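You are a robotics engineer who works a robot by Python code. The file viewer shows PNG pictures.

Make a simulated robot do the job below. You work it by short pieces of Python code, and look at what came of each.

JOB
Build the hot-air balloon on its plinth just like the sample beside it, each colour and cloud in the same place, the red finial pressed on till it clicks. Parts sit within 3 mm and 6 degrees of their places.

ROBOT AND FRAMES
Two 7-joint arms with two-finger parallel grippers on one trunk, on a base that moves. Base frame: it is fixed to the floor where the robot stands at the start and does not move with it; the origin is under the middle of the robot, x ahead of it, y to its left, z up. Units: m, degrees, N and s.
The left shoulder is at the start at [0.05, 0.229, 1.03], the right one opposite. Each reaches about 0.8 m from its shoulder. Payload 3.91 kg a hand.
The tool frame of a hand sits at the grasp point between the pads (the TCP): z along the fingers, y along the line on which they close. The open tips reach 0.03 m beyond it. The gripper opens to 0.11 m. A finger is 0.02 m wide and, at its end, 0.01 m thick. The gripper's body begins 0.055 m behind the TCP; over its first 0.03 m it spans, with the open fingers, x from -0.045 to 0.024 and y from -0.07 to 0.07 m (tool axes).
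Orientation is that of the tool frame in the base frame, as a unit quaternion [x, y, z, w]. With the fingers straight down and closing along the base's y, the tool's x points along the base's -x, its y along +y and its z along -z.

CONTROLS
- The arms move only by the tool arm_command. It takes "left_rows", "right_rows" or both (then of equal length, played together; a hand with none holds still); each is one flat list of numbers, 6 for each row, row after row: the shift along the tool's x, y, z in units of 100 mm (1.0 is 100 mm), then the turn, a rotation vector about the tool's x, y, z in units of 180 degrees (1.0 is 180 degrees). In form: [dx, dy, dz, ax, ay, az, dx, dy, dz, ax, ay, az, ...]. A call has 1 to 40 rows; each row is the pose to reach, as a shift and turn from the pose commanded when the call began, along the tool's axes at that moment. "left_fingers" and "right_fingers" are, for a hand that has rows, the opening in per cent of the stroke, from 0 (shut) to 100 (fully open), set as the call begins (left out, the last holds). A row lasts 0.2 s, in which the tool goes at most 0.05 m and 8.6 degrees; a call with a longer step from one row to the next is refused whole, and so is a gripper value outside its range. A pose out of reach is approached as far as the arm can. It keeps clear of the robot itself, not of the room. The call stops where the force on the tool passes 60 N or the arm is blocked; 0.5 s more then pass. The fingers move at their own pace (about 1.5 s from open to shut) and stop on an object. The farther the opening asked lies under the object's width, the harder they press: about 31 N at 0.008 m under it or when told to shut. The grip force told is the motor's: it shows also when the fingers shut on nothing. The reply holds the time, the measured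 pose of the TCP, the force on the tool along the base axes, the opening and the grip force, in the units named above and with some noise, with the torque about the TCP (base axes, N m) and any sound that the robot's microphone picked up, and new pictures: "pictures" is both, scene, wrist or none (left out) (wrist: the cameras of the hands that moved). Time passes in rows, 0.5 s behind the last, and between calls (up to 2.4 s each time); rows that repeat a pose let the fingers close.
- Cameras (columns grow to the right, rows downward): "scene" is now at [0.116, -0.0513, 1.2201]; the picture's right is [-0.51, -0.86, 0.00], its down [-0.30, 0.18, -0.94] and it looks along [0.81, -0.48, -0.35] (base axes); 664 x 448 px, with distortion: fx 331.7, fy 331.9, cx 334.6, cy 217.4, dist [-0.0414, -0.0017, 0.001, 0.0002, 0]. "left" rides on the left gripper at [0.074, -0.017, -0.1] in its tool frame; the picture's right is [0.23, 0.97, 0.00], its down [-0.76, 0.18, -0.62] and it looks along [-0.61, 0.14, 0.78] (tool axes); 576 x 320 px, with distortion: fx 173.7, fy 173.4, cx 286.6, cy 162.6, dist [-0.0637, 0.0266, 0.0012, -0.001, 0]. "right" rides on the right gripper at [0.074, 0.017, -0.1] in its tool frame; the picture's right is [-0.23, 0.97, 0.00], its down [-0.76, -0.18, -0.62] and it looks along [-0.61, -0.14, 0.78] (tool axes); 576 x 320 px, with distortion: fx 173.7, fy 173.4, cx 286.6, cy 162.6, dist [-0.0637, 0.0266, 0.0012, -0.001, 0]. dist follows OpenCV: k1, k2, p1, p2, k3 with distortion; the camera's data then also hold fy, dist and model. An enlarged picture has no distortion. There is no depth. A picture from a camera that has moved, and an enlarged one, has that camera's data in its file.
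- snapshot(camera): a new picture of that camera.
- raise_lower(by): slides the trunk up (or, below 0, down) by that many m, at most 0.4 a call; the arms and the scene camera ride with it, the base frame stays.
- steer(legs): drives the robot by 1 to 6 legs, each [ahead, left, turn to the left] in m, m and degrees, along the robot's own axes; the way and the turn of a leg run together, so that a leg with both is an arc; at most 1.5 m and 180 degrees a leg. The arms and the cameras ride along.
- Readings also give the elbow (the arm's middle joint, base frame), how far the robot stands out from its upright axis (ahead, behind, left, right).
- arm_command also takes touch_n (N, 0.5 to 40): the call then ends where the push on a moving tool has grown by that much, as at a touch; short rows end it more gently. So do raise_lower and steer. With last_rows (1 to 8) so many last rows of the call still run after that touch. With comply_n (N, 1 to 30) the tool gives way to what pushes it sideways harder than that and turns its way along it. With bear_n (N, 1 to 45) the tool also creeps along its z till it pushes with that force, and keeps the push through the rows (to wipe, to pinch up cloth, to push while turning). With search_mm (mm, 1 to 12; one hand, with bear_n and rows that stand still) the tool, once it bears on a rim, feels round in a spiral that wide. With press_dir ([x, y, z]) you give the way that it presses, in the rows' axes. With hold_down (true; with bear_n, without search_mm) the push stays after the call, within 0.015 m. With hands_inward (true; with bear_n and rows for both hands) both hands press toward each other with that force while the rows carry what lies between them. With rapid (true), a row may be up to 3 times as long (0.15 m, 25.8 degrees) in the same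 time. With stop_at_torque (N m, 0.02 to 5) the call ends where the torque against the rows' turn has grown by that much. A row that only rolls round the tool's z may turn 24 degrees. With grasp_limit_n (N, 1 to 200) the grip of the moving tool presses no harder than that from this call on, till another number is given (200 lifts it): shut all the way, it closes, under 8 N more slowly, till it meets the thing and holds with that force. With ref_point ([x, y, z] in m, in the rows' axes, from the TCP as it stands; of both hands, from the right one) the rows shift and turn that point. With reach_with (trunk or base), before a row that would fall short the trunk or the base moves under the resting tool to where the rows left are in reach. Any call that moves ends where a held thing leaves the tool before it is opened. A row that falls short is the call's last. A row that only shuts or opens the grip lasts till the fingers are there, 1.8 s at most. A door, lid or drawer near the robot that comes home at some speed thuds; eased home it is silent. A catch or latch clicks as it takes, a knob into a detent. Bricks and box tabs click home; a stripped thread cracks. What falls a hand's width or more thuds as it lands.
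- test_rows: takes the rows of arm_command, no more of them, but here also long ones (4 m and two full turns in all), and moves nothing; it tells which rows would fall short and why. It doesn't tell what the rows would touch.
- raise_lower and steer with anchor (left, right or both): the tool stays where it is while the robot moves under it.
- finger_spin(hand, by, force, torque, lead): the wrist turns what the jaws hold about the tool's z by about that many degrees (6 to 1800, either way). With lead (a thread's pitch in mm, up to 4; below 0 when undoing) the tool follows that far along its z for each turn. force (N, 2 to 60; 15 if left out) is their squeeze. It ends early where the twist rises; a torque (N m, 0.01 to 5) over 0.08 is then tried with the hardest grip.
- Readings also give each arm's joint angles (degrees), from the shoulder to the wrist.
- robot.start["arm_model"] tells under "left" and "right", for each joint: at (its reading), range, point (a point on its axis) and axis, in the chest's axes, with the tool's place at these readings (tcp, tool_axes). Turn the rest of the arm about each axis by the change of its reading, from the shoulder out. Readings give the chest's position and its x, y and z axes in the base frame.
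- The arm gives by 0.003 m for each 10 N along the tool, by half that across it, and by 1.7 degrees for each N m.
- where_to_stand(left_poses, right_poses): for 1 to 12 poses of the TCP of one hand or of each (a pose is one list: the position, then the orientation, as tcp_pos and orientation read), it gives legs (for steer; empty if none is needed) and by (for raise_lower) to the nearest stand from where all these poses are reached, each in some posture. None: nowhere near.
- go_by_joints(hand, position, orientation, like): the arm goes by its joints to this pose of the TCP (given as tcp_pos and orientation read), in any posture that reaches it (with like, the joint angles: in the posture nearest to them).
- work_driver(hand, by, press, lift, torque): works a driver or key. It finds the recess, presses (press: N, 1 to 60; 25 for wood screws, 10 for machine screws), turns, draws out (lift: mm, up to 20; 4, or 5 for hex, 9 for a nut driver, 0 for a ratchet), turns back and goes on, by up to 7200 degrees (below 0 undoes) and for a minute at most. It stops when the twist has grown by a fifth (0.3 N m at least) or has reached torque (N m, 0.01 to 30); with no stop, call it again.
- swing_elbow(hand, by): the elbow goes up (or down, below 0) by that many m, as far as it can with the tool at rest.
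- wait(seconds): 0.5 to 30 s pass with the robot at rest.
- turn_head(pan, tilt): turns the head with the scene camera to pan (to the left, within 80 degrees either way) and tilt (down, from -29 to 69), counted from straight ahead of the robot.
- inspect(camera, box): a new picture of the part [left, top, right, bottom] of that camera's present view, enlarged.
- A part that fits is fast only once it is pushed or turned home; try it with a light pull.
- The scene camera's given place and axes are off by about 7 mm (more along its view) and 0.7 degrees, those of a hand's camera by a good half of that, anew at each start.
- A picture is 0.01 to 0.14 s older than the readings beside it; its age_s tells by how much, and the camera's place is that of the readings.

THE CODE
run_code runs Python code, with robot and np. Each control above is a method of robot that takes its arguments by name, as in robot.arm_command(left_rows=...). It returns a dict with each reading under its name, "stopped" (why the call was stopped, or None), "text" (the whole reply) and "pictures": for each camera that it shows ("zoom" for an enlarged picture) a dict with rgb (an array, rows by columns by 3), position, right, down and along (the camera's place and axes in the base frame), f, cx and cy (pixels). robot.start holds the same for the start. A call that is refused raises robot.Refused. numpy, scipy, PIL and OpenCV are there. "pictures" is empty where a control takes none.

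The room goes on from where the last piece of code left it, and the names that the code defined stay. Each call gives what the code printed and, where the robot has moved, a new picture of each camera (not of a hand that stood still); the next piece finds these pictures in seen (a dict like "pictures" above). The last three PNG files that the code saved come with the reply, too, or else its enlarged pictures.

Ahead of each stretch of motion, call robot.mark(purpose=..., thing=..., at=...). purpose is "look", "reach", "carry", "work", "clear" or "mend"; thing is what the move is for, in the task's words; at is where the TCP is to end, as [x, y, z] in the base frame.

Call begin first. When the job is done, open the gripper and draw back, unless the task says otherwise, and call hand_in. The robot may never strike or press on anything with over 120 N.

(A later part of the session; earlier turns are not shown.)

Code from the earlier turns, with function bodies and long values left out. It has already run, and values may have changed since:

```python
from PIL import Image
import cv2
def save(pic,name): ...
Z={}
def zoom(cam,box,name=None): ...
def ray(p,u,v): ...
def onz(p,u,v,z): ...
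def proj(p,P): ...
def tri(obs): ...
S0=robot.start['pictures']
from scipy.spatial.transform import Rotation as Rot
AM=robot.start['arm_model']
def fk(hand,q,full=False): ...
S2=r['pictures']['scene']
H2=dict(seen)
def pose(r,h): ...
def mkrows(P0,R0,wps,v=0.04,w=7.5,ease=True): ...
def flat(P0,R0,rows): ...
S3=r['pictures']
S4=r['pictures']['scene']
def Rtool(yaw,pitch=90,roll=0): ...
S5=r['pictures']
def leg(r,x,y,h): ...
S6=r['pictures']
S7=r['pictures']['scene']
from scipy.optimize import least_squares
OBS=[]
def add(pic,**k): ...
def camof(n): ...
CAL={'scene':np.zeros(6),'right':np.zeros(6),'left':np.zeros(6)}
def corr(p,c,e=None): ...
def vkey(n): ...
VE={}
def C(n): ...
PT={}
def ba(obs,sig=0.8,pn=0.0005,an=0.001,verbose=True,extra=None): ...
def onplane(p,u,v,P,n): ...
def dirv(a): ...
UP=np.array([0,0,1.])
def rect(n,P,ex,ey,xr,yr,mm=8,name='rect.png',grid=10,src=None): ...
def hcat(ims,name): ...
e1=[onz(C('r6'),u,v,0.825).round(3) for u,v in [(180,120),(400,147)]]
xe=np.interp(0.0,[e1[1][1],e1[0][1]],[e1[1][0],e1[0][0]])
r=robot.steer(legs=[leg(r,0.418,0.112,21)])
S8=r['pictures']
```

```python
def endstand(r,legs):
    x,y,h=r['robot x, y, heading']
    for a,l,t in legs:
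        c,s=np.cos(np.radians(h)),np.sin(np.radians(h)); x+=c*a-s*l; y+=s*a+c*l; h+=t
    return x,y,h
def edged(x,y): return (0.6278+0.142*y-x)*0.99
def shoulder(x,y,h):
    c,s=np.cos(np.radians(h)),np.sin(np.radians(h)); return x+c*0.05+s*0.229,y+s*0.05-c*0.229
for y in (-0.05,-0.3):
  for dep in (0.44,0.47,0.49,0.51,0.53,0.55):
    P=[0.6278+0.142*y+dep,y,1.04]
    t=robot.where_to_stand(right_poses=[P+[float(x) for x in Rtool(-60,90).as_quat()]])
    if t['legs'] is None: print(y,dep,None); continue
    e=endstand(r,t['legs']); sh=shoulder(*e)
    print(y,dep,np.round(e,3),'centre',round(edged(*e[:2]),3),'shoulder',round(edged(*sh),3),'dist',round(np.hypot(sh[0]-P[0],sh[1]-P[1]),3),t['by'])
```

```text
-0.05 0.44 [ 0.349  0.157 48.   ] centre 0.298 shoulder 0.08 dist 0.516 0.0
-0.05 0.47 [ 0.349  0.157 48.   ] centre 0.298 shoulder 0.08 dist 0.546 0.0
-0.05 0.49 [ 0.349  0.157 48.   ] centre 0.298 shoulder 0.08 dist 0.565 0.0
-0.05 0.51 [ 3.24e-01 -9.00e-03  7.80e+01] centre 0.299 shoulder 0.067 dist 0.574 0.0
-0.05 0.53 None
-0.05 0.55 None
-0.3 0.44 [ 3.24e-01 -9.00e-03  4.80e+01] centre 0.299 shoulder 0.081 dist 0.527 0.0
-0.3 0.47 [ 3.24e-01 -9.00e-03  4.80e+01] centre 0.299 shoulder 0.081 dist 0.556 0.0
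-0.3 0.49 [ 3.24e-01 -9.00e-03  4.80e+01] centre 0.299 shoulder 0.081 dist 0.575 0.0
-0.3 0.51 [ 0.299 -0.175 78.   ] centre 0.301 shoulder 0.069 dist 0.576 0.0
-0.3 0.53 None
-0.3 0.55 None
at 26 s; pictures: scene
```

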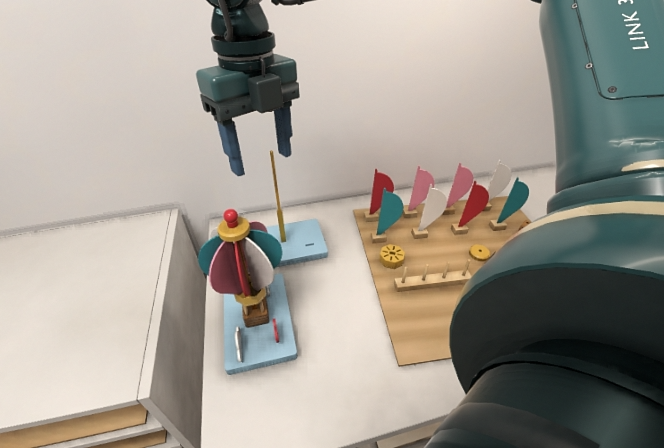

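```python
LIM=np.array(AM['right']['range'],float)
mR=AM['right']; AX=[np.array(a,float)/np.linalg.norm(a) for a in mR['axis']]; PP=[np.array(p,float) for p in mR['point']]
def rod(a,t):
    K=np.array([[0,-a[2],a[1]],[a[2],0,-a[0]],[-a[1],a[0],0]]); return np.eye(3)+np.sin(t)*K+(1-np.cos(t))*K@K
def fkj(q):
    R=np.eye(3);t=np.zeros(3);ax=[];pt=[]
    for i in range(7):
        ax.append(R@AX[i]);pt.append(R@PP[i]+t)
        Ri=rod(AX[i],np.radians(q[i]-mR['at'][i])); t=R@(PP[i]-Ri@PP[i])+t; R=R@Ri
    P=R@np.array(mR['tcp'])+t; Rt=R@np.array(mR['tool_axes']).T
    ax=np.array(ax);pt=np.array(pt); J=np.vstack([np.cross(ax,P-pt).T,ax.T])
    return P,Rt,J,pt
def ik(P,R,st,q0,qn=None,it=80,wn=0.3):
    x,y,h,zc=st; Rb=Rot.from_euler('z',h,degrees=True); Pl=Rb.inv().apply(np.array(P)-[x,y,zc]); Rl=(Rb.inv()*R).as_matrix()
    q=np.array(q0,float); mid=LIM.mean(1); half=(LIM[:,1]-LIM[:,0])/2
    for k in range(it):
        p,Rt,J,pt=fkj(q); e=np.r_[Pl-p,Rot.from_matrix(Rl@Rt.T).as_rotvec()*0.2]; J=J*np.array([1,1,1,.2,.2,.2])[:,None]
        Ji=J.T@np.linalg.inv(J@J.T+1e-4*np.eye(6)); dq=Ji@e
        s=(q-mid)/half; g=-(s**5)*wn; g[3]=0
        if k<it-12: dq=dq+(np.eye(7)-np.linalg.pinv(J)@J)@g
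        dq=np.degrees(dq); dq*=min(1,15/max(np.abs(dq).max(),1e-9)); q=np.clip(q+dq,LIM[:,0],LIM[:,1])
    p,Rt,J,pt=fkj(q); err=np.linalg.norm(Pl-p)*1000+np.degrees(Rot.from_matrix(Rl@Rt.T).magnitude())
    return q,err,Rb.apply(pt[3])+[x,y,zc]
def stance(ys,theta,zc=1.23,cd=0.268):
    h=theta-8; a=np.radians(h); ox,oy=np.cos(a)*0.05+np.sin(a)*0.229,np.sin(a)*0.05-np.cos(a)*0.229
    y=ys-oy; x=0.6278+0.142*y-cd/0.99; return (x,y,h,zc)
M0=np.array([1.0575,-0.0528,0.843]); PY=-9.3
def seed(yawrel): return [125,40,-120,50,-55,85,np.clip(37-yawrel,-170,170)]
TL={'cloudL pick':([0.805,-0.578,0.89],75,100),'cloudL put':([1.10,0.003,0.885],80.7,100),'heart pick':([0.795,-0.468,0.89],75,100),'heart put':([1.036,0.01,0.885],80.7,100)}
TR={'cloudS pick':([0.733,-0.565,0.885],-105,100),'cloudS put':([1.02,-0.11,0.88],-99,100),'dowel':([0.839,-0.246,0.9],-15,90),'dowelput':([0.848,-0.618,0.91],24,90),'basket':([0.823,-0.629,0.865],24,50),'basket top':([1.053,-0.08,1.125],80.7,50),'basket put':([1.053,-0.08,0.878],80.7,50),'collar':([0.89,-0.268,0.865],4,50),'collar top':([1.035,-0.069,1.12],35.7,50),'P1b':([1.056,-0.322,0.97],-105,90),'P4b':([0.978,-0.617,0.97],-105,90),'P4f':([0.897,-0.6,0.97],-105,90),'P1f':([0.977,-0.3,0.97],-105,90)}
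for k in range(8): TR['pan%d'%k]=(list(M0+0.032*dirv(PY+45*k)+[0,0,0.215]),(PY+45*k+180)%360-180,90)
for th in (42,52):
  for T,ys in ((TL,-0.06),(TR,-0.225)):
    st=stance(ys,th,1.2); print('theta',th,np.round(st,3),np.round(shoulder(*st[:3]),3))
    for n,(P,yaw,pit) in T.items():
        q,e,el=ik(P,Rtool(yaw,pit),st,seed(yaw-st[2])); print('  ',n,q.round().astype(int),round(e,1),el.round(2))
```

```text
theta 42 [ 0.372  0.102 34.     1.2  ] [ 0.541 -0.06 ]
   cloudL pick [  96  117 -120   50  -86   67 -107] 0.0 [ 0.59 -0.37  1.18]
   cloudL put [ 77  44 -93  40 -95  82 -49] 0.0 [ 0.85 -0.1   1.15]
   heart pick [  42  119 -104   86  -65   40  -86] 0.0 [ 0.62 -0.34  1.3 ]
   heart put [ 77  55 -93  69 -97  83 -32] 0.0 [ 0.83 -0.16  1.16]
theta 42 [ 0.348 -0.063 34.     1.2  ] [ 0.518 -0.225]
   cloudS pick [  46  126 -111   94  -36   38   69] 0.0 [ 0.56 -0.51  1.31]
   cloudS put [ 69  58 -83  71 -91  68 144] 0.0 [ 0.8  -0.34  1.14]
   dowel [  47   94  -72  120 -100   68   77] 0.0 [ 0.69 -0.48  1.21]
   dowelput [ 52 112 -99  70 -56  56 -44] 0.0 [ 0.62 -0.51  1.26]
   basket [ 108  136 -121   68  -53   50  -76] 0.0 [ 0.48 -0.52  1.12]
   basket top [ 90  65 -76  71 -68  73 -43] 0.0 [ 0.79 -0.37  1.21]
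   basket put [ 58  59 -71  61 -63  50 -64] 0.0 [ 0.79 -0.35  1.11]
   collar [  45   96  -91  125 -164   48  105] 22.5 [ 0.68 -0.49  1.21]
   collar top [  91   70  -79   98 -106   66   29] 0.0 [ 0.78 -0.39  1.21]
   P1b [ 81  73 -85  60 -90  85 125] 0.0 [ 0.77 -0.41  1.18]
   P4b [ 67  85 -76  23 -82  84  76] 0.0 [ 0.73 -0.45  1.19]
   P4f [ 47 111 -82  65 -62  68  89] 0.0 [ 0.63 -0.51  1.26]
   P1f [ 70  86 -76  88 -91  84 141] 0.0 [ 0.72 -0.46  1.19]
   pan0 [ 96  33 -96  32 -85  93  42] 0.0 [ 0.83 -0.2   1.23]
   pan1 [ 96  30 -95  30 -85  93  -2] 0.0 [ 0.82 -0.19  1.23]
   pan2 [ 98  34 -97  42 -83  92 -39] 0.0 [ 0.83 -0.21  1.23]
   pan3 [ 99  40 -99  55 -83  92 -77] 0.0 [ 0.83 -0.24  1.24]
   pan4 [ 100   46  -98   63  -83   92 -119] 0.0 [ 0.82 -0.27  1.24]
   pan5 [ 119   41 -138   64  -58   77  172] 16.3 [ 0.81 -0.26  1.31]
   pan6 [ 100   47 -100   57  -83   92  143] 0.0 [ 0.82 -0.28  1.24]
   pan7 [ 98  41 -98  45 -84  93  92] 0.0 [ 0.83 -0.24  1.23]
theta 52 [ 0.367  0.07  44.     1.2  ] [ 0.562 -0.06 ]
   cloudL pick [  93  132 -117   54  -88   66 -106] 0.0 [ 0.59 -0.37  1.18]
   cloudL put [ 75  58 -90  52 -95  82 -42] 0.0 [ 0.86 -0.12  1.15]
   heart pick [  44  126 -118   89  -56   33  -90] 0.0 [ 0.65 -0.33  1.32]
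   heart put [ 72  68 -88  76 -98  82 -28] 0.0 [ 0.85 -0.17  1.16]
theta 52 [ 0.344 -0.095 44.     1.2  ] [ 0.539 -0.225]
   cloudS pick [  43  131 -124   97  -17   32   53] 0.0 [ 0.61 -0.5   1.33]
   cloudS put [ 63  71 -79  77 -90  66 148] 0.0 [ 0.82 -0.35  1.15]
   dowel [ 41 106 -73 124 -98  58  82] 0.0 [ 0.72 -0.47  1.25]
   dowelput [  64  125 -112   74  -59   55  -43] 0.0 [ 0.62 -0.52  1.26]
   basket [  95  144 -126   71  -32   43  -88] 0.0 [ 0.5  -0.53  1.17]
   basket top [ 87  78 -73  78 -69  72 -39] 0.0 [ 0.81 -0.38  1.2 ]
   basket put [ 51  71 -71  69 -57  43 -62] 0.0 [ 0.81 -0.37  1.13]
   collar [  67  105 -117  129 -164   51  110] 37.8 [ 0.71 -0.49  1.22]
   collar top [  87   82  -75  103 -108   67   32] 0.0 [ 0.8 -0.4  1.2]
   P1b [ 68  88 -74  68 -88  84 129] 0.0 [ 0.78 -0.43  1.19]
   P4b [ 57 103 -93  38 -57  75  79] 0.0 [ 0.72 -0.47  1.23]
   P4f [ 54 122 -97  71 -57  63  88] 0.0 [ 0.64 -0.51  1.29]
   P1f [ 51 100 -65  94 -84  76 143] 0.0 [ 0.74 -0.46  1.23]
   pan0 [ 98  49 -97  46 -86  93  50] 0.0 [ 0.85 -0.24  1.23]
   pan1 [ 98  46 -97  45 -85  93   6] 0.0 [ 0.85 -0.22  1.23]
   pan2 [ 99  48 -98  53 -85  93 -33] 0.0 [ 0.85 -0.23  1.23]
   pan3 [100  53 -98  63 -85  93 -72] 0.0 [ 0.85 -0.26  1.23]
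   pan4 [ 100   58  -97   71  -86   93 -115] 0.0 [ 0.84 -0.28  1.23]
   pan5 [ 114   59 -118   71  -76   87  172] 25.1 [ 0.83 -0.3   1.26]
   pan6 [101  61 -98  65 -86  93 148] 0.0 [ 0.84 -0.3   1.23]
   pan7 [ 99  56 -97  55 -86  93  98] 0.0 [ 0.84 -0.27  1.23]
at 26 s; pictures: none, as the robot has not moved
```

```python
p=zoom('scene',[240,140,350,275],'s8a')
p=zoom('scene',[365,225,495,305],'s8b')
p=zoom('right',[430,70,530,170],'r8d')
robot.mark(purpose="reach", thing="stance at the table for the clouds and heart", at=[0.90,-0.005,1.18])
r=robot.steer(legs=[[0.0,0.0,22.0]],anchor='right')
print(r['text']); S9=r['pictures']
```

```text
clock: 30.0
left_tcp_pos: [0.2822, 0.5586, 1.082]
left_orientation: [-0.346, 0.938, 0.0, -0.001]
left_ft_force: [0.7, -0.7, -0.4]
left_moment: [-0.01, 0.02, 0.01]
left_grip_width: 0.1102
left_finger_force: 0.0
left_joint angles: [101.7, 109.6, -89.6, 134.3, -84.8, 100.8, -154.8]
left_elbow: [0.0028, 0.462, 1.2123]
right_tcp_pos: [0.8992, -0.0038, 1.181]
right_orientation: [0.986, 0.166, -0.001, -0.001]
right_ft_force: [0.3, 0.2, -0.1]
right_moment: [0.01, 0.04, 0.01]
right_grip_width: 0.066
right_finger_force: 0.1
right_joint angles: [-9.1, 101.7, 28.4, 112.6, -71.4, 102.5, 50.0]
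right_elbow: [0.7779, -0.268, 1.2965]
trunk travel left (down, up): [-0.45, 0.053]
robot x, y, heading: [0.3736, 0.0811, 40.8]
stands out: [0.432, 0.295, 0.586, 0.597]
chest position: [0.3733, 0.0823, 1.2304]
chest axes: [[0.7596, 0.6504, 0.0], [-0.6504, 0.7596, 0.0001], [0.0, -0.0001, 1.0]]
head pan, tilt: [-41.9, 40.0]
stops so far: 1
at 30 s; pictures: scene, left, 082_zoom.png, 083_zoom.png, 084_zoom.png
```

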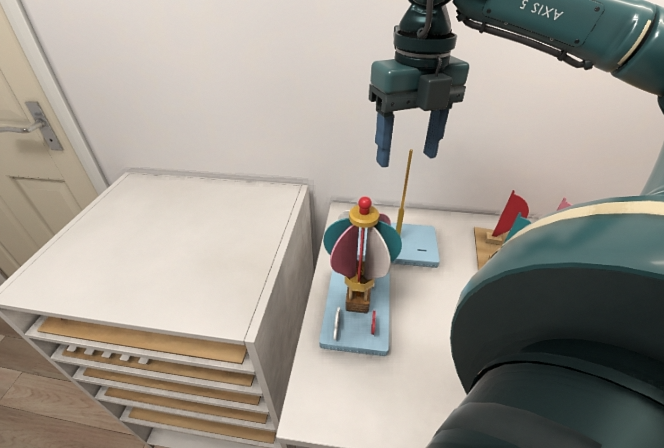

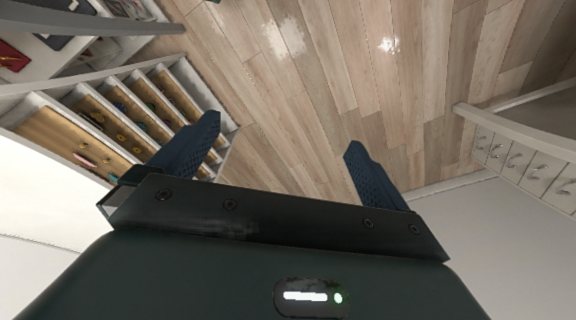

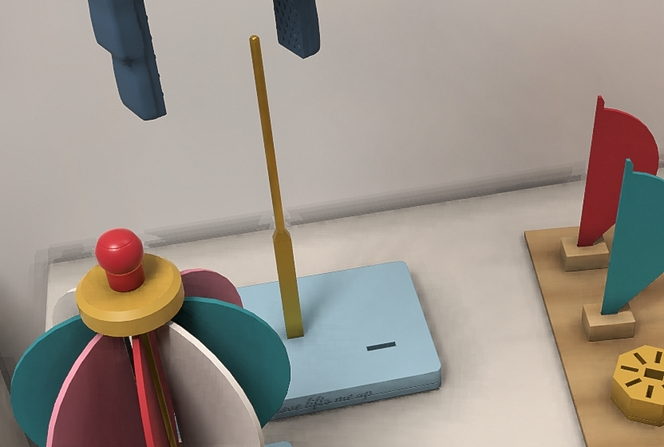

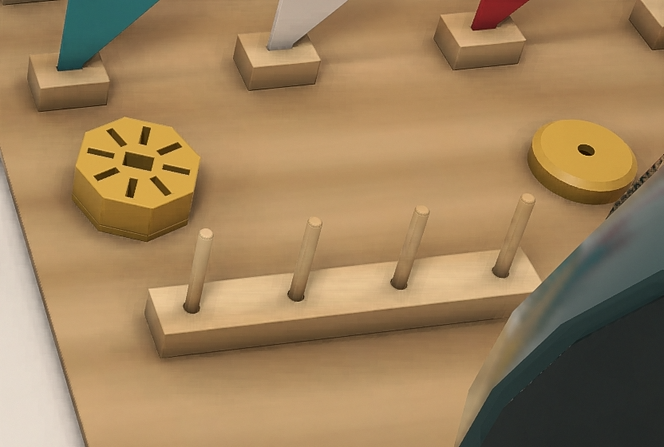

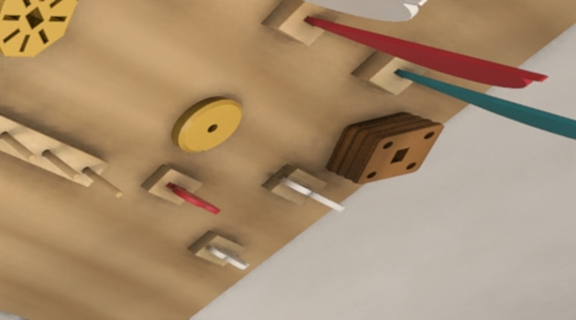

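```python
add('s8a',mfoot=(295,336),mtop=(254,38),slotR=(381,346),P1b=(600,96),P1f=(628,159))
add('s8b',col=(139,161),d1=(206,233),d2=(315,221),d3=(422,210),d4=(528,198),cap=(586,150))
add('r8b',col=(249,185),cap=(385,268),bas=(528,290),slotR=(119,10))
add('r8d',col=(35,19),cap=(212,128),bas=(401,156))
p=zoom('scene',[355,20,480,215],'s9g')
p=zoom('scene',[385,195,455,275],'s9a')
ba(OBS,pn=0.001,verbose=False)
print({k:PT[k].round(4).tolist() for k in ('mfoot','mtop','slotR','slotFL','bas','cap','col','d1','d4')}); print({k:(v[:3]*1000).round(1).tolist()+np.degrees(v[3:]).round(2).tolist() for k,v in CAL.items()})
hx,_=tri([(C('s0c'),192,251),(C('s7b'),232,266),(C('s4c'),250,306)])
lx,_=tri([(C('s0c'),412,182),(C('s7b'),437,154),(C('s4c'),402,280)])
sx,_=tri([(C('s0c'),483,278),(C('s7b'),528,296),(C('s4c'),433,363)])
print(hx,lx,sx)
ims=[rect('s0c',X*[1,1,0]+[0,0,0.829],dirv(-105),UP,(-35,35),(-8,55),mm=6,name=None,grid=5) for X in (hx,lx,sx)]
hcat(ims,'a.png')
Pt,Rt=pose(r,'right')
rect('s9g',Pt,Rt.apply([0,1,0]),-Rt.apply([0,0,1]),(-80,80),(-40,150),mm=5,name='b.png')
```

```text
{'mfoot': [1.0564, -0.0525, 0.8415], 'mtop': [1.0568, -0.053, 1.0812], 'slotR': [1.023, -0.106, 0.8417], 'slotFL': [1.0404, 0.0063, 0.8395], 'bas': [0.8476, -0.6179, 0.8575], 'cap': [0.8491, -0.4643, 0.8393], 'col': [0.9156, -0.266, 0.8496], 'd1': [0.8392, -0.2461, 0.889], 'd4': [0.8043, -0.3764, 0.8885]}
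{'scene': [-3.9, 0.2, -1.1, 0.4, -0.43, -0.21], 'right': [2.0, -0.9, -0.1, -0.02, -0.09, -0.08], 'left': [-0.0, 0.0, -0.0, 0.0, 0.0, 0.0]}
[ 0.79494376 -0.4716039   0.87292385] [ 0.8044501  -0.58280043  0.87648531] [ 0.73330323 -0.56290287  0.86534306]
at 30 s; pictures: a.png, b.png
```

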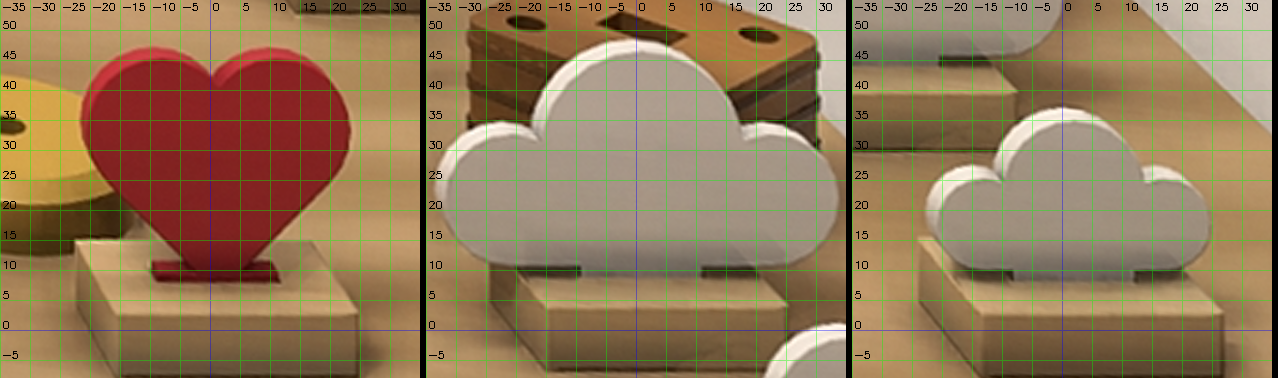

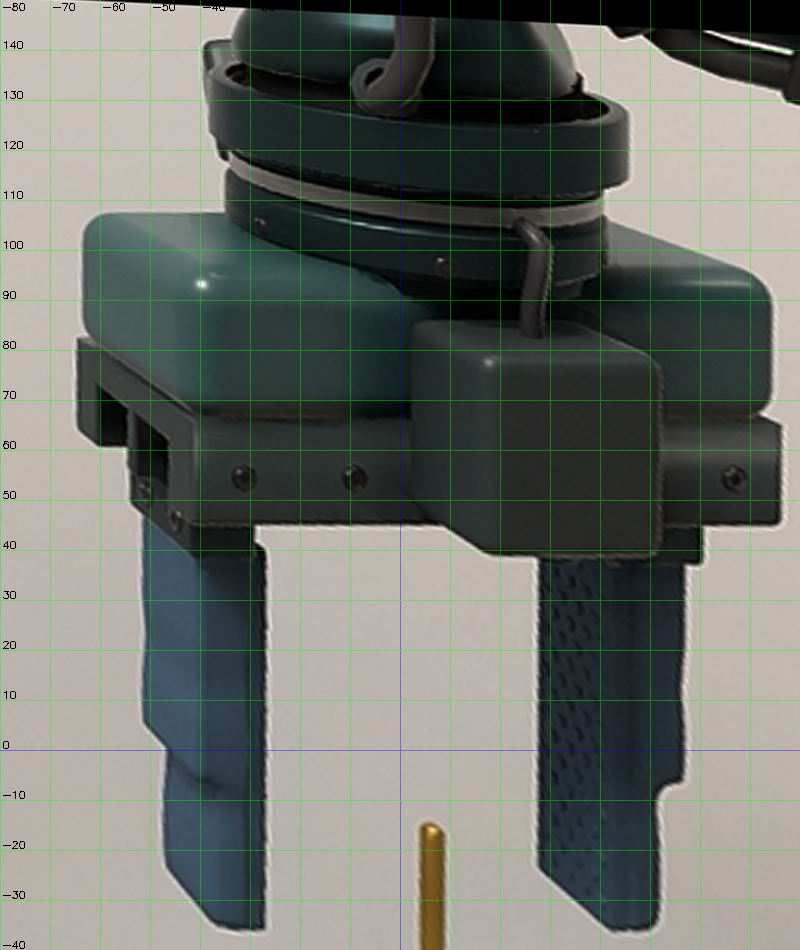

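```python
# tool frame from the hand camera's given pose (more digits than the quaternion)
_p=S0['right']; _P,_R=np.array([0.2866,-0.3025,1.169]),None
a_=np.array([-0.61,-0.14,0.78])
al=np.array([-0.074,-0.017,0.095]); al/=np.linalg.norm(al)
rt=np.array([-0.017,0.074,0]); rt/=np.linalg.norm(rt); dn=np.cross(al,rt); RC=np.column_stack([rt,dn,al]); TC=np.array([0.074,0.017,-0.1])
print(RC.T.round(4))
def toolof(p):
    R=np.array([p['right'],p['down'],p['along']],float).T; U,_,Vt=np.linalg.svd(R); Rt=Rot.from_matrix(U@Vt@RC.T)
    return np.array(p['position'])-Rt.apply(TC),Rt
for rr,pp in ((robot.start,S0['right']),(r,robot.snapshot(camera='right')['pictures']['right'])):
    P,R=toolof(pp); Q,S=pose(rr,'right'); print((P-Q)*1000,np.degrees((S.inv()*R).as_rotvec()))
def now():
    return toolof(robot.snapshot(camera='right')['pictures']['right'])
def ypr(R):
    y=R.apply([0,1,0]); z=R.apply([0,0,1]); yaw=np.degrees(np.arctan2(y[1],y[0]))+90; d=dirv(yaw)
    return np.array([(yaw+180)%360-180,np.degrees(np.arctan2(-z[2],z@d)),np.degrees(np.arcsin(y[2]))])
def brief(r):
    P,R=pose(r,'right')
    print('t',r['clock'],'tcp',P,'ypr',ypr(R).round(2),'F',r['right_ft_force'],'M',r['right_moment'],'w',r['right_grip_width'],'gf',r['right_finger_force'],'\n   q',r['right_joint angles'],'elbow',r['right_elbow'],'chest',r['chest position'],'stop',r['stopped'])
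    for l in r['text'].split('\n'):
        k=l.split(':')[0]
        if not (k.startswith('left') or k.startswith('right_') or k in ('clock','trunk travel left (down, up)','robot x, y, heading','stands out','chest position','chest axes','head pan, tilt','stops so far') or k.startswith('right joints allow')): print('   >',l)
def test(wps,v=0.04,w=7.8):
    P0,R0=now(); rows=mkrows(P0,R0,wps,v,w)
    if len(rows)>40: rows=[rows[int(i)] for i in np.linspace(0,len(rows)-1,40)]
    t=robot.test_rows(right_rows=flat(P0,R0,rows)); print(len(rows),t['text']); return t['text'].startswith('every row is in reach')
def go(wps,v=0.04,w=7.8,hold=0,quiet=False,**k):
    global r
    P0,R0=now(); rows=mkrows(P0,R0,wps,v,w); rows+= [rows[-1]]*hold
    while rows:
        n=len(rows) if len(rows)<=40 else (len(rows)+1)//2 if len(rows)<=80 else 40
        part,rows=rows[:n],rows[n:]
        r=robot.arm_command(right_rows=flat(P0,R0,part),**k); P0,R0=part[-1]
        if r['stopped']: break
    if not quiet: brief(r)
    return r
def zat(cam,X,name,zm=6):
    p=corr(robot.snapshot(camera=cam)['pictures'][cam],CAL[cam]); u,v=proj(p,X)[0]; H,W=p['rgb'].shape[:2]; w,h=W/zm,H/zm
    l=np.clip(u-w/2,0,W-w); t=np.clip(v-h/2,0,H-h)
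    return zoom(cam,[round(l),round(t),round(l+w),round(t+h)],name)
Rg=Rtool(75,100)
tipsL=np.array([0.8045,-0.5828,0.853])-0.004*dirv(75); GL=tipsL-Rg.apply([0,0,0.03])
wps=[([0.85,-0.25,1.13],Rtool(40,94)),([0.815,-0.52,1.02],Rtool(70,99)),(GL+[0,0,0.055],Rg)]
test(wps+[(GL,Rg)])
```

```text
[[-0.2239  0.9746  0.    ]
 [-0.7613 -0.1749 -0.6243]
 [-0.6085 -0.1398  0.7812]]
[-0.38032247  0.15179044  1.44881398] [-0.1481893   0.00583658  0.00859596]
[-0.90880574  0.39948084  0.70657849] [ 0.09080138 -0.01371454  0.12210227]
20 every row is in reach
at 30 s; pictures: scene
```

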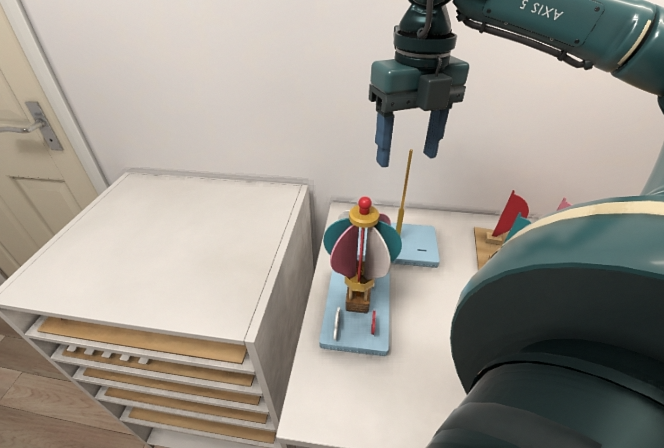

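```python
for nm,pp,Q,q in (('start',S0['right'],[0.2866,-0.3025,1.169],[0.002,1,0,0]),('raised',H2['right'],[0.286,-0.3029,1.3696],[0.002,1,0,0]),('ready',S5['right'],[0.471,-0.2498,1.1789],[1,0.002,-0.002,-0.001]),('r6',Z['r6'],[0.786,-0.115,1.1794],[0.994,0.111,-0.001,0]),('r8',Z['r8'],[0.8996,-0.0054,1.1799],[0.987,0.162,-0.002,0]),('r8a',Z['r8a'],[0.8996,-0.0054,1.1799],[0.987,0.162,-0.002,0]),('now',robot.snapshot(camera='right')['pictures']['right'],r['right_tcp_pos'],r['right_orientation'])):
    P,R=toolof(pp); S=Rot.from_quat(q); print(nm,((P-Q)*1000).round(1),S.inv().apply(P-Q).round(4)*1000,np.degrees((S.inv()*R).as_rotvec()).round(2),pp['position'],pp.get('age_s'))
print(r['right_tcp_pos'],r['right_orientation'])
```

```text
start [-0.4  0.2  1.4] [ 0.4  0.2 -1.4] [-0.15  0.01  0.01] [ 0.2123 -0.2853  1.2705] 0.045
raised [-0.8  1.5  1.6] [ 0.8  1.5 -1.6] [-0.05  0.06  0.02] [ 0.2114 -0.2842  1.4713] 0.027
ready [-0.4  2.   1.7] [-0.4 -2.  -1.7] [-0.04  0.08  0.17] [ 0.5449 -0.2649  1.2804] 0.017
r6 [-0.6  0.7  1.8] [-0.4 -0.9 -1.8] [ 0.12 -0.01  0.07] [ 0.8616 -0.1148  1.281 ] 0.037
r8 [-1.5 -0.9  0.4] [-1.7  0.4 -0.4] [0.01 0.13 0.19] [9.7390e-01 1.0000e-03 1.2802e+00] 0.047
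r8a [-1.5 -0.9  0.4] [-1.7  0.4 -0.4] [0.01 0.13 0.19] [9.7390e-01 1.0000e-03 1.2802e+00] 0.047
now [-0.9  0.4  0.7] [-0.7 -0.7 -0.7] [ 0.09 -0.01  0.12] [0.9741 0.0043 1.2815] 0.03
[0.8992, -0.0038, 1.181] [0.986, 0.166, -0.001, -0.001]
at 30 s; pictures: none, as the robot has not moved
```

```python
for nm,pp in (('S2',S2),('S3',S3['scene']),('S4',S4),('S5',S5['scene']),('S8',S8['scene']),('s8a',Z['s8a']),('S9',S9['scene']),('s9g',Z['s9g'])):
    print(nm,pp['position'],pp['along'],pp['right'])
TCL=np.array([0.074,-0.017,-0.1]); M=np.diag([1,-1,1]); RCL=M@RC@np.diag([-1,1,1])
for nm,pp,Q in (('L0',S0['left'],[0.3504,-0.0352,1.1152]),('L2',H2['left'],[0.3518,-0.0347,1.3145]),('L3',S3['left'],[0.2411,0.4204,1.082]),('L9',robot.snapshot(camera='left')['pictures']['left'],r['left_tcp_pos'])):
    R=np.array([pp['right'],pp['down'],pp['along']]).T@RCL.T; print(nm,((pp['position']-R@TCL-Q)*1000).round(1),R.T.round(4).tolist())
st=(*r['chest position'][:2],np.degrees(np.arctan2(r['chest axes'][0][1],r['chest axes'][0][0])),r['chest position'][2])
P,R=fk('right',r['right_joint angles']); print(Rot.from_euler('z',st[2],degrees=True).apply(P)+r['chest position'])
```

```text
S2 [0.0828 0.025  1.3486] [ 0.3297  0.154  -0.9314] [ 0.4232 -0.906   0.    ]
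S3 [0.0828 0.0249 1.3476] [ 0.3297  0.1541 -0.9314] [ 0.4233 -0.906   0.    ]
S4 [ 0.1248 -0.0133  1.3989] [ 0.839  -0.1171 -0.5314] [-0.1382 -0.9904  0.    ]
S5 [ 0.1249 -0.0133  1.4002] [ 0.839  -0.1172 -0.5314] [-0.1383 -0.9904  0.    ]
S8 [0.4848 0.0552 1.3872] [ 0.7016 -0.3069 -0.6431] [-0.4008 -0.9162  0.    ]
s8a [0.4848 0.0552 1.3872] [ 0.7016 -0.3069 -0.6431] [-0.4008 -0.9162  0.    ]
S9 [0.4869 0.0994 1.3874] [ 0.7655 -0.0182 -0.6431] [-2.380e-02 -9.997e-01 -1.000e-04]
s9g [0.4869 0.0994 1.3874] [ 0.7655 -0.0182 -0.6431] [-2.380e-02 -9.997e-01 -1.000e-04]
L0 [ 2.3  0.4 -0.1] [[-1.0, -0.0039, -0.0003], [-0.0038, 1.0, -0.0004], [0.0002, -0.0004, -1.0001]]
L2 [-0.4 -0.4  1.9] [[-1.0, -0.0029, 0.0016], [-0.0029, 0.9999, -0.0008], [-0.0016, -0.0008, -1.0001]]
L3 [ 0.4  0.3 -2.4] [[-1.0, -0.0035, 0.0011], [-0.0035, 1.0, 0.0001], [-0.0011, 0.0001, -1.0]]
L9 [ 0.6 -0.5 -0.6] [[-0.7573, -0.6531, 0.0017], [-0.6531, 0.7573, -0.0007], [-0.0008, -0.0016, -1.0]]
[ 0.89978406 -0.0035609   1.18084149]
at 30 s; pictures: none, as the robot has not moved
```

```python
LOG=[]
def now():
    Q,S=pose(r,'right'); P,R=toolof(robot.snapshot(camera='right')['pictures']['right']); return Q,R
_zoom=zoom
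def zoom(cam,box,name=None):
    p=_zoom(cam,box,name); p['tcp']=np.array(r['right_tcp_pos']); p['quat']=np.array(r['right_orientation']); p['t']=r['clock']; return p
robot.mark(purpose="reach", thing="large cloud", at=[float(x) for x in GL])
go(wps,right_fingers=14,pictures='wrist')
P,R=toolof(r['pictures']['right']); print((P-r['right_tcp_pos'])*1000, (np.array(r['right_tcp_pos'])-wps[-1][0])*1000, ypr(R))
p=zat('right',[0.8045,-0.5828,0.85],'r10a',4)
p=zat('right',PT['bas'],'r10b',6)
p=zat('right',[0.82,-0.468,0.845],'r10c',3)
```

```text
t 34.8 tcp [ 0.8066 -0.5804  0.937 ] ypr [7.5080e+01 1.0005e+02 9.0000e-02] F [0.8, -0.2, 0.0] M [0.01, 0.01, -0.01] w 0.0158 gf 0.1 
   q [84.9, 126.0, -117.6, 54.1, -78.1, 63.2, -107.5] elbow [0.6051, -0.3673, 1.2376] chest [0.3733, 0.0824, 1.2303] stop None
[-0.39741909  0.28770986  1.42782844] [ 1.78697251  1.23176552 -0.54423259] [ 75.00161998 100.06337825   0.13967439]
at 35 s; pictures: scene, right, 098_zoom.png, 100_zoom.png, 102_zoom.png
```

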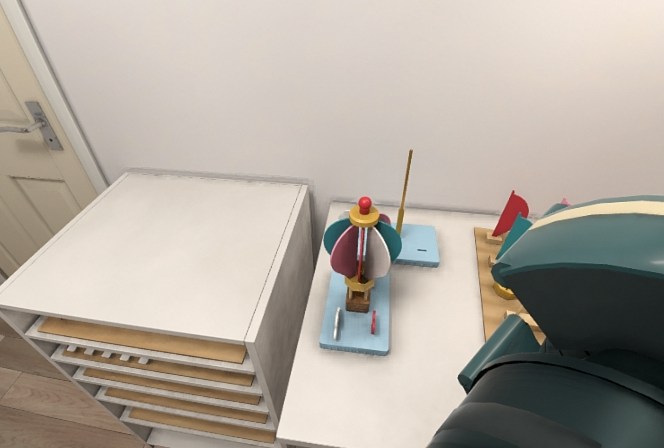

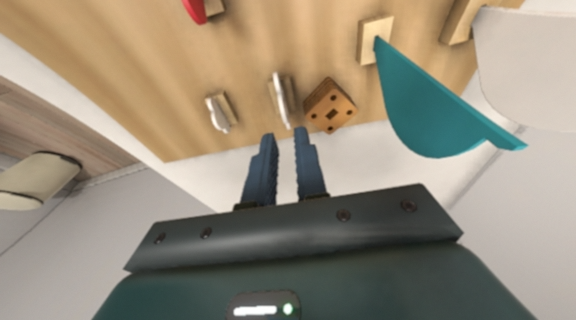

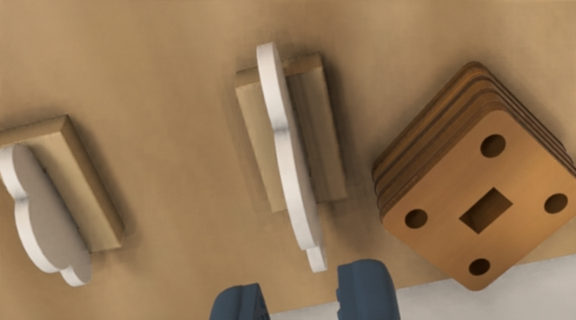

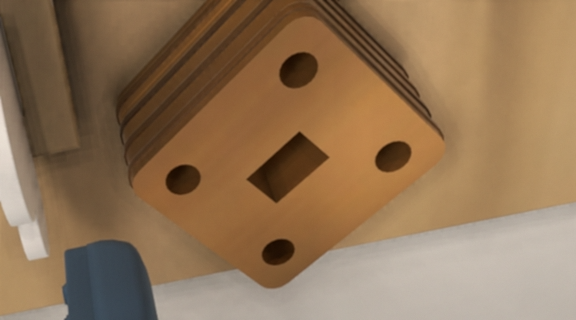

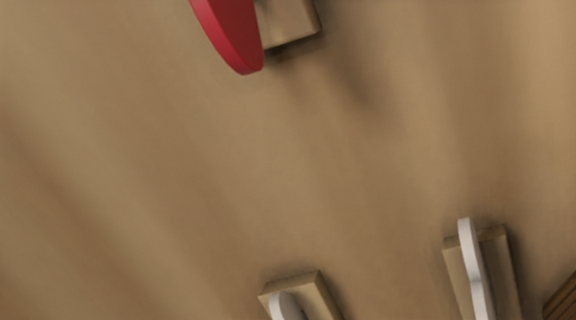

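```python
def toolcam(p,c=None):
    """the picture with its pose given in the tool frame"""
    q=dict(p); q.update(position=TC.copy(),right=RC[:,0],down=RC[:,1],along=RC[:,2]); return corr(q,CAL['right'] if c is None else c)
p=zoom('right',[236,120,332,173],'rf1')
p=zoom('right',[140,205,236,258],'rs1'); p=zoom('right',[328,185,424,238],'rs2')
ex,ey,ez=np.eye(3)
a=rect(None,[0.010,0,0],ey,ez,(-25,25),(-10,40),mm=14,name=None,grid=5,src=toolcam(Z['rf1']))
b=rect(None,[0.010,0,0],ey,ez,(-55,55),(-10,40),mm=8,name=None,grid=5,src=toolcam(Z['r8c']))
hcat([a,b],'a.png')
hcat([Z['rs1']['rgb'],Z['rs2']['rgb']],'b.png')
Image.fromarray(cv2.resize(Z['rf1']['rgb'],None,fx=2,fy=2,interpolation=cv2.INTER_CUBIC)).save('c.png')
```

```text
at 35 s; pictures: a.png, b.png, c.png
```

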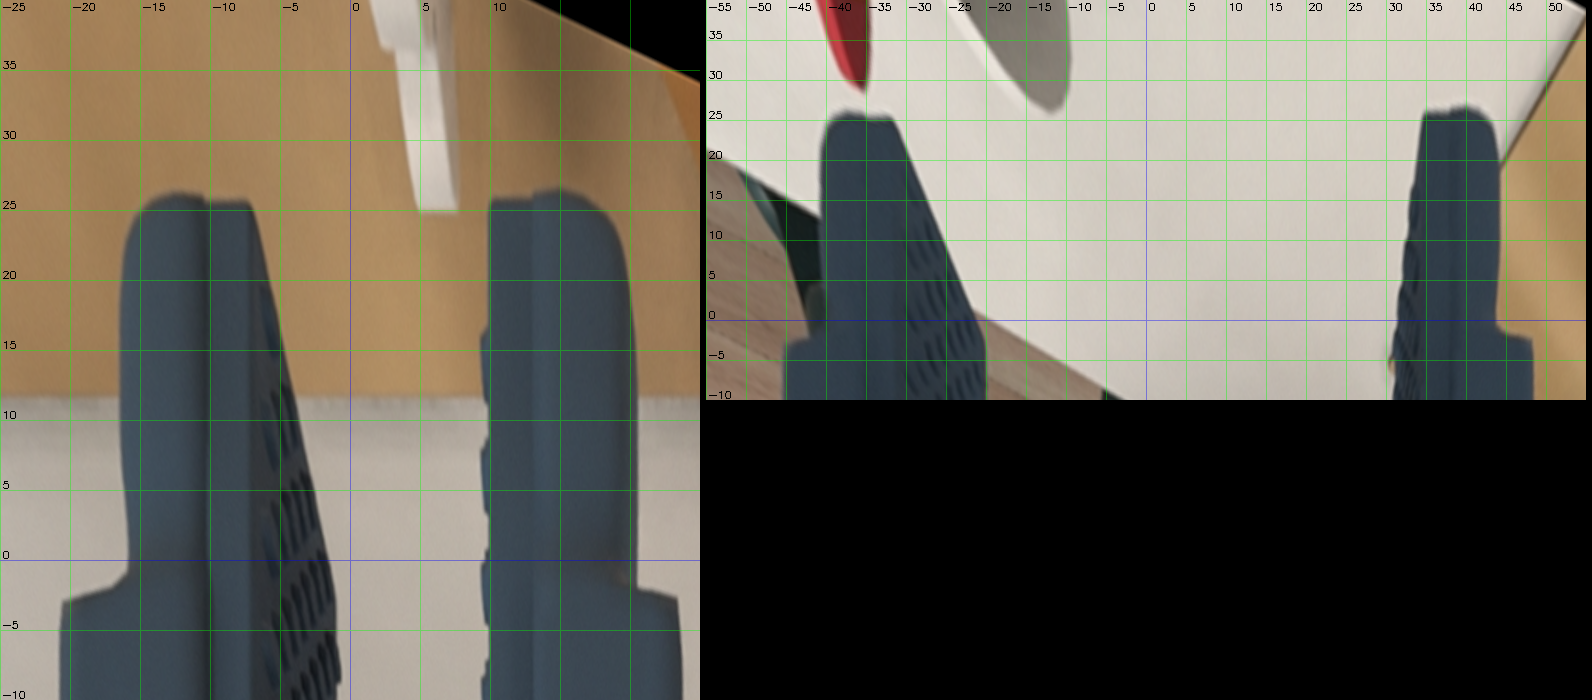

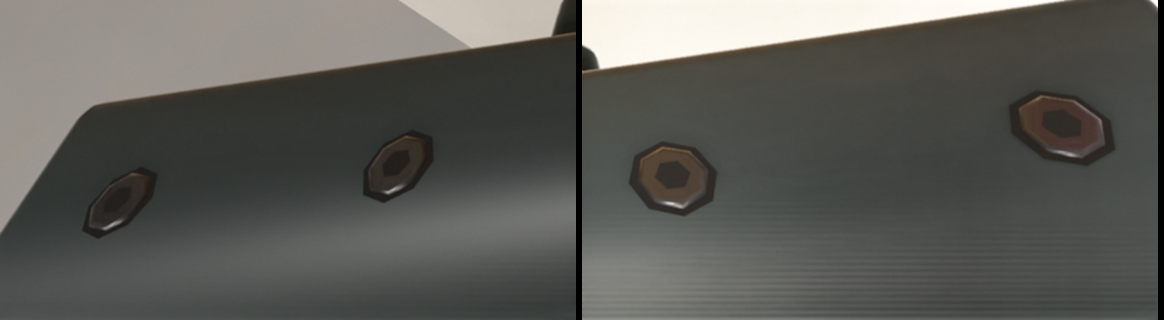

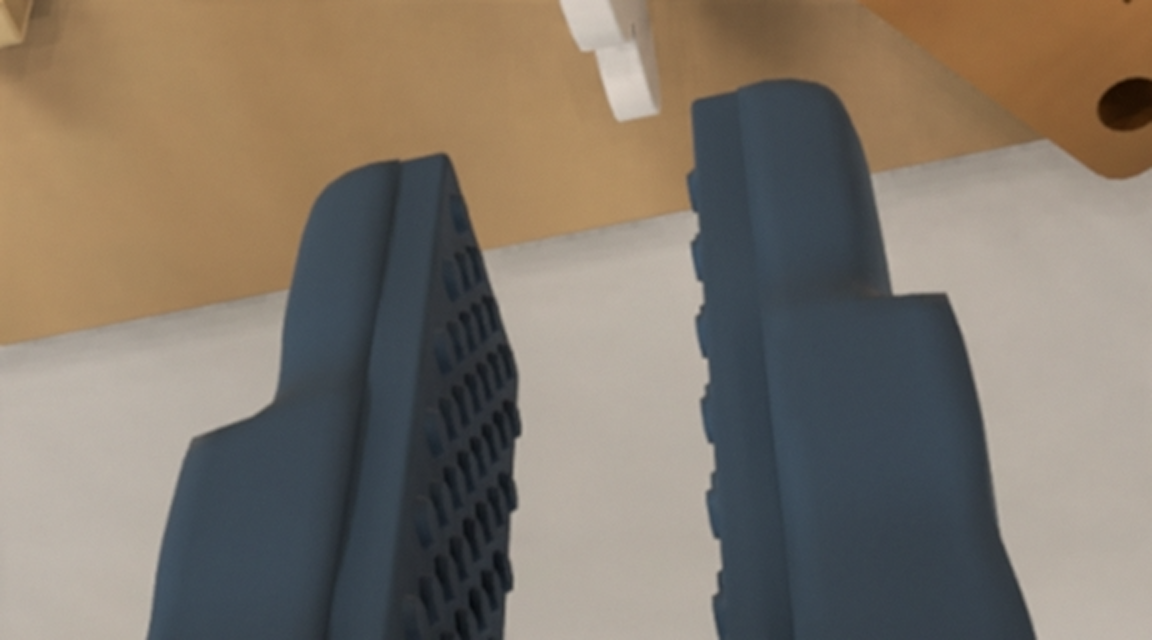

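```python
def blob(n,u,v,rad=28,show=None):
    g=Z[n]['rgb'].astype(float).mean(2); g=cv2.GaussianBlur(g,(0,0),0.7)
    yy,xx=np.mgrid[:g.shape[0],:g.shape[1]]; d=np.hypot(xx-u,yy-v)
    hi=np.median(g[(d>rad*0.85)&(d<rad)]); lo=np.median(g[d<rad*0.3]); m=((g<(hi+lo)/2)&(d<rad)).astype(np.uint8)
    k,lab=cv2.connectedComponents(m); m=lab==lab[int(v),int(u)]
    from scipy.ndimage import binary_fill_holes
    m=binary_fill_holes(m); return float(xx[m].mean()),float(yy[m].mean())
o={k:blob('r10b',*uv) for k,uv in dict(bD=(298,69),bA=(393,157),bB=(278,252),bC=(183,179)).items()}; print(o)
add('r10b',**o); add('r10b',bas=(288.5,167.3))
TOBS=[('rf1','pad',-1,0.0158,221.75,76.25),('rf1','pad',1,0.0158,346.75,50.25),('r8c','pad',-1,0.066,151,88),('r8c','pad',1,0.066,393,36),
      ('rs1','so',-1,0,119,202),('rs1','si',-1,0,398,165),('rs2','si',1,0,90,175),('rs2','so',1,0,480,124)]
TP0=np.array([0.0095,0.0295,0.0006,0.024,-0.064,0.027,0.049]); TPS=np.array([0.0006,0.001,0.0005,0.002,0.005,0.005,0.005]); TP=TP0.copy()
def toolres(c,t):
    out=[]
    for n,k,s,w,u,v in TOBS:
        X=[t[0],s*(w/2+t[2]),t[1]] if k=='pad' else [t[3],s*(t[5] if k=='si' else t[6]),t[4]]
        out+=list((proj(toolcam(Z[n],c),X)[0]-[u,v])/1.0)
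    return np.r_[out,(t-TP0)/TPS]
USE_TCP=False
def base(n):
    p=Z[n]
    if USE_TCP and n[0]=='r' and 'tcp' in p:
        q=dict(p); q['position']=p['tcp']+toolof(p)[1].apply(TC); return q
    return p
for n in Z:
    if n.startswith('r6'): Z[n]['tcp']=np.array([0.786,-0.115,1.1794])
    if n.startswith('r8'): Z[n]['tcp']=np.array([0.8996,-0.0054,1.1799])
def C(n): return corr(base(n),CAL[camof(n)],VE.get(vkey(n)))
def pj(q,X):
    if q.get('dist') is not None and np.any(q['dist']): return proj(q,X)
    Q=(np.atleast_2d(X)-q['position'])@np.array([q['right'],q['down'],q['along']]).T
    return np.c_[q['f']*Q[:,0]/Q[:,2]+q['cx'],q.get('fy',q['f'])*Q[:,1]/Q[:,2]+q['cy']]
def ba(obs,sig=0.7,pn=0.001,an=0.001,verbose=True,extra=None,show=None):
    global TP
    names=sorted({o[1] for o in obs}); names=[n for n in names if len({vkey(o[0]) for o in obs if o[1]==n})>1]
    obs=[o for o in obs if o[1] in names]
    views=sorted({vkey(o[0]) for o in obs}); cams=['scene','right']
    X0=[tri([(C(o[0]),o[2],o[3]) for o in obs if o[1]==n])[0] for n in names]
    x0=np.concatenate([np.concatenate([CAL[c] for c in cams]),TP,np.concatenate([VE.get(v,np.zeros(6)) for v in views]),np.ravel(X0)])
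    pics=sorted({o[0] for o in obs}); by={p:[o for o in obs if o[0]==p] for p in pics}; B={p:base(p) for p in pics}
    idx={p:[names.index(o[1]) for o in by[p]] for p in pics}; UV={p:np.array([o[2:4] for o in by[p]]) for p in pics}; vi={p:views.index(vkey(p)) for p in pics}
    n0=19; nv=n0+6*len(views); cache={}
    def f(x):
        X=x[nv:].reshape(-1,3); out=[]
        for p in pics:
            i=cams.index(camof(p)); j=vi[p]; key=(p,x[6*i:6*i+6].tobytes(),x[n0+6*j:n0+6+6*j].tobytes())
            if key not in cache: cache[key]=corr(B[p],x[6*i:6*i+6],x[n0+6*j:n0+6+6*j])
            out.append(((pj(cache[key],X[idx[p]])-UV[p])/sig).ravel())
        s=np.array([.004,.004,.006,.007,.007,.007]); key=x[6:19].tobytes()
        if key not in cache: cache[key]=toolres(x[6:12],x[12:19])
        out+= [x[:6]/s,x[6:12]/(s*.6),cache[key],(x[n0:nv].reshape(-1,6)/np.array([pn]*3+[an]*3)).ravel()]
        if extra: out.append(extra(dict(zip(names,X))))
        return np.concatenate(out)
    sol=least_squares(f,x0,x_scale=1e-3,loss='soft_l1',f_scale=2,max_nfev=40); x=sol.x
    for i,c in enumerate(cams): CAL[c]=x[6*i:6*i+6]
    TP=x[12:19]
    for j,v in enumerate(views): VE[v]=x[n0+6*j:n0+6+6*j]
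    for n,X in zip(names,x[nv:].reshape(-1,3)): PT[n]=X
    cov=np.linalg.inv(sol.jac.T@sol.jac); sd=np.sqrt(np.diag(cov))
    print('cost',round(sol.cost,1))
    if verbose:
        for i,c in enumerate(cams): print(c,(CAL[c][:3]*1000).round(1),np.degrees(CAL[c][3:]).round(2),'sd',(sd[6*i:6*i+3]*1000).round(1),np.degrees(sd[6*i+3:6*i+6]).round(2))
        print('tool',(TP*1000).round(2),toolres(CAL['right'],TP).round(1))
        for v in views: print(v[0],np.round(v[1:],3),(VE[v][:3]*1000).round(1),np.degrees(VE[v][3:]).round(2))
    for k,n in enumerate(names):
        if (verbose and show is None) or (show and n in show):
            e=[np.linalg.norm(pj(C(o[0]),PT[n])[0]-o[2:4]) for o in obs if o[1]==n]
            print(n,PT[n].round(4),(sd[nv+3*k:nv+3*k+3]*1000).round(1),np.round(e,1))
for USE_TCP in (True,False):
    VE.clear(); ba(OBS,show=['bA','bB','bC','bD','bas','mfoot','slotR'])
```

```text
{'bD': (297.9924812030075, 69.64661654135338), 'bA': (392.60931899641577, 156.08124253285544), 'bB': (277.6320754716981, 251.5990566037736), 'bC': (182.47413793103448, 179.20566502463055)}
cost 31.1
scene [-5.7  1.  -0.9] [ 0.45 -0.36 -0.24] sd [1.6 2.4 1.7] [0.14 0.11 0.12]
right [ 0.7 -1.8 -0.1] [ 0.07 -0.08  0.2 ] sd [0.3 0.8 1.2] [0.16 0.09 0.05]
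tool [  9.47  29.38   0.97  23.21 -65.31  25.18  45.96] [ 0.3  0.3  0.1  0.  -0.5 -0.8 -0.3  0.1 -0.4 -0.3  0.3 -0.4  0.4  0.6
 -0.3 -0.  -0.  -0.1  0.7 -0.4 -0.3 -0.4 -0.6]
right [ 0.846 -0.497  1.024] [-0.2 -0.1  0. ] [-0.  0. -0.]
right [ 0.862 -0.115  1.281] [ 0.  -0.3  0.1] [ 0.  0. -0.]
right [9.74e-01 1.00e-03 1.28e+00] [ 0.1 -0.1 -0.1] [ 0.01 -0.    0.03]
scene [ 0.116 -0.051  1.22 ] [-0.   0.1  0.2] [-0.01 -0.    0.01]
scene [ 0.125 -0.013  1.399] [ 0.1  0.3 -0.3] [-0.04  0.    0.01]
scene [ 0.38  -0.011  1.387] [-0.3  0.2  0.2] [ 0.01 -0.   -0.01]
scene [0.397 0.041 1.4  ] [0.2 0.  0.1] [ 0.02 -0.    0.01]
scene [0.485 0.055 1.387] [-0.  -0.2 -0.1] [ 0.01 -0.   -0.02]
bA [ 0.866  -0.6242  0.8581] [1.  1.4 1.8] [0.2 0.3 0.4 0.2]
bB [ 0.8403 -0.6355  0.8574] [0.9 1.4 1.7] [0.3 1.1 0.6 0.1]
bC [ 0.8296 -0.6097  0.8576] [0.9 1.3 1.7] [0.6 0.3]
bD [ 0.8552 -0.599   0.8577] [0.9 1.3 1.8] [0.3 0.5 0.2 0.1]
bas [ 0.848  -0.6175  0.8574] [0.9 1.3 1.7] [0.2 0.4 0.6 0.3 0.5 0.5 0.4]
mfoot [ 1.0587 -0.0521  0.8399] [1.8 0.9 2.5] [0.3 0.1 0.2 0.3 1.1 0.7]
slotR [ 1.0253 -0.1058  0.8401] [1.3 0.9 2.3] [0.5 0.3 0.8 0.1 0.6 0.3 0.3]
cost 31.9
scene [-5.9  0.7 -1.3] [ 0.49 -0.34 -0.22] sd [1.7 2.4 1.7] [0.14 0.11 0.12]
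right [ 0.6 -1.9 -0. ] [ 0.06 -0.07  0.19] sd [0.3 0.8 1.2] [0.16 0.09 0.05]
tool [  9.52  29.45   0.97  23.29 -65.25  25.16  45.93] [ 0.3  0.3  0.1  0.  -0.5 -0.9 -0.3  0.1 -0.5 -0.3  0.4 -0.4  0.4  0.6
 -0.3  0.   0.  -0.1  0.7 -0.4 -0.3 -0.4 -0.6]
right [ 0.846 -0.497  1.024] [-0.4 -0.1  0. ] [-0.  0. -0.]
right [ 0.862 -0.115  1.281] [-0.1 -0.7 -0.2] [ 0.01  0.01 -0.01]
right [9.74e-01 1.00e-03 1.28e+00] [0.4 0.3 0.1] [ 0.01 -0.01  0.04]
scene [ 0.116 -0.051  1.22 ] [0.1 0.1 0.3] [-0.   -0.01  0.01]
scene [ 0.125 -0.013  1.399] [ 0.2  0.5 -0.3] [-0.04  0.01  0.01]
scene [ 0.38  -0.011  1.387] [-0.4  0.3  0.2] [ 0.01 -0.   -0.01]
scene [0.397 0.041 1.4  ] [ 0.2 -0.1  0.1] [ 0.02 -0.    0.01]
scene [0.485 0.055 1.387] [-0.1 -0.3 -0.2] [ 0.01  0.   -0.02]
bA [ 0.8654 -0.6239  0.8595] [1.  1.4 1.8] [0.2 0.3 0.4 0.2]
bB [ 0.8398 -0.6352  0.8588] [1.  1.4 1.7] [0.3 1.1 0.5 0.1]
bC [ 0.829  -0.6093  0.859 ] [0.9 1.3 1.7] [0.6 0.3]
bD [ 0.8546 -0.5986  0.8591] [1.  1.3 1.8] [0.3 0.5 0.2 0.1]
bas [ 0.8474 -0.6171  0.8588] [1.  1.3 1.7] [0.2 0.4 0.6 0.3 0.5 0.4 0.4]
mfoot [ 1.0576 -0.0523  0.8417] [1.8 1.  2.5] [0.3 0.1 0.3 0.3 1.1 0.7]
slotR [ 1.0242 -0.1058  0.8419] [1.3 0.9 2.3] [0.4 0.3 0.9 0.  0.5 0.3 0.4]
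at 35 s; pictures: none, as the robot has not moved
```

```python
USE_TCP=True; VE.clear(); ba(OBS,verbose=False)
ZT=0.8275  # tray top, to be refined
def outline(kind):
    t=np.radians(np.arange(0,361,4))
    from matplotlib.path import Path
def circ(c,rad,a0,a1,n=24):
    t=np.radians(np.linspace(a0,a1,n)); return np.c_[c[0]+rad*np.cos(t),c[1]+rad*np.sin(t)]
def cloud(s):  # mm, origin at the stand's top
    R1,R2=17.5*s,11.5*s
    right=np.vstack([[[10,-8],[10,0.8]],circ((21.3*s,0.8+R2),R2,-90,110),circ((0,0.8+19*s),R1,12,90)])
    return np.vstack([right,right[::-1]*[-1,1]])
def draw(n,polys,sc=2,name=None,crop=None,cam=None):
    q=cam if cam is not None else C(n); im=cv2.resize(Z[n]['rgb'],None,fx=sc,fy=sc,interpolation=cv2.INTER_CUBIC)
    for X,col in polys:
        uv=(pj(q,np.array(X))+0.5)*sc-0.5
        if len(uv)==1: cv2.drawMarker(im,tuple(np.round(uv[0]).astype(int)),col,cv2.MARKER_CROSS,9,1)
        else: cv2.polylines(im,[np.round(uv*16).astype(np.int32)],False,col,1,cv2.LINE_AA,4)
    if crop: im=im[crop[1]*sc:crop[3]*sc,crop[0]*sc:crop[2]*sc]
    if name: Image.fromarray(im).save(name)
    return im
def plate(o2,P,yaw,th=4,R=None):
    d=dirv(yaw); nn=dirv(yaw-90); up=UP
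    if R is not None: d,nn,up=R.apply(d),R.apply(nn),R.apply(up)
    return [(np.array(P)+1e-3*(o2[:,:1]*d+o2[:,1:]*up+s*th/2*nn),c) for s,c in ((1,(255,0,0)),(-1,(0,0,255)))]
lx,e=tri([(C('s0c'),412,182),(C('s7b'),437,154),(C('s4c'),402,280)]); print(lx)
n1=onz(C('r10a'),281,130,lx[2]-0.0155); n2=onz(C('r10a'),313,248,lx[2]-0.0155); print(n1,n2,(n1+n2)/2,np.degrees(np.arctan2(*(n1-n2)[[1,0]])))
CL=np.array([lx[0],lx[1],lx[2]-0.0375])
a=draw('r10a',plate(cloud(1),CL,75),sc=3,crop=(200,20,400,300)); b=draw('s0c',plate(cloud(1),CL,75),sc=3,crop=(310,150,510,330)); hcat([a,b],'a.png')
```

```text
cost 31.1
[ 0.80493538 -0.58249481  0.87625739]
[ 0.80974572 -0.56700409  0.86075739] [ 0.80029873 -0.60207508  0.86075739] [ 0.80502223 -0.58453958  0.86075739] 74.92420933067956
at 35 s; pictures: a.png
```

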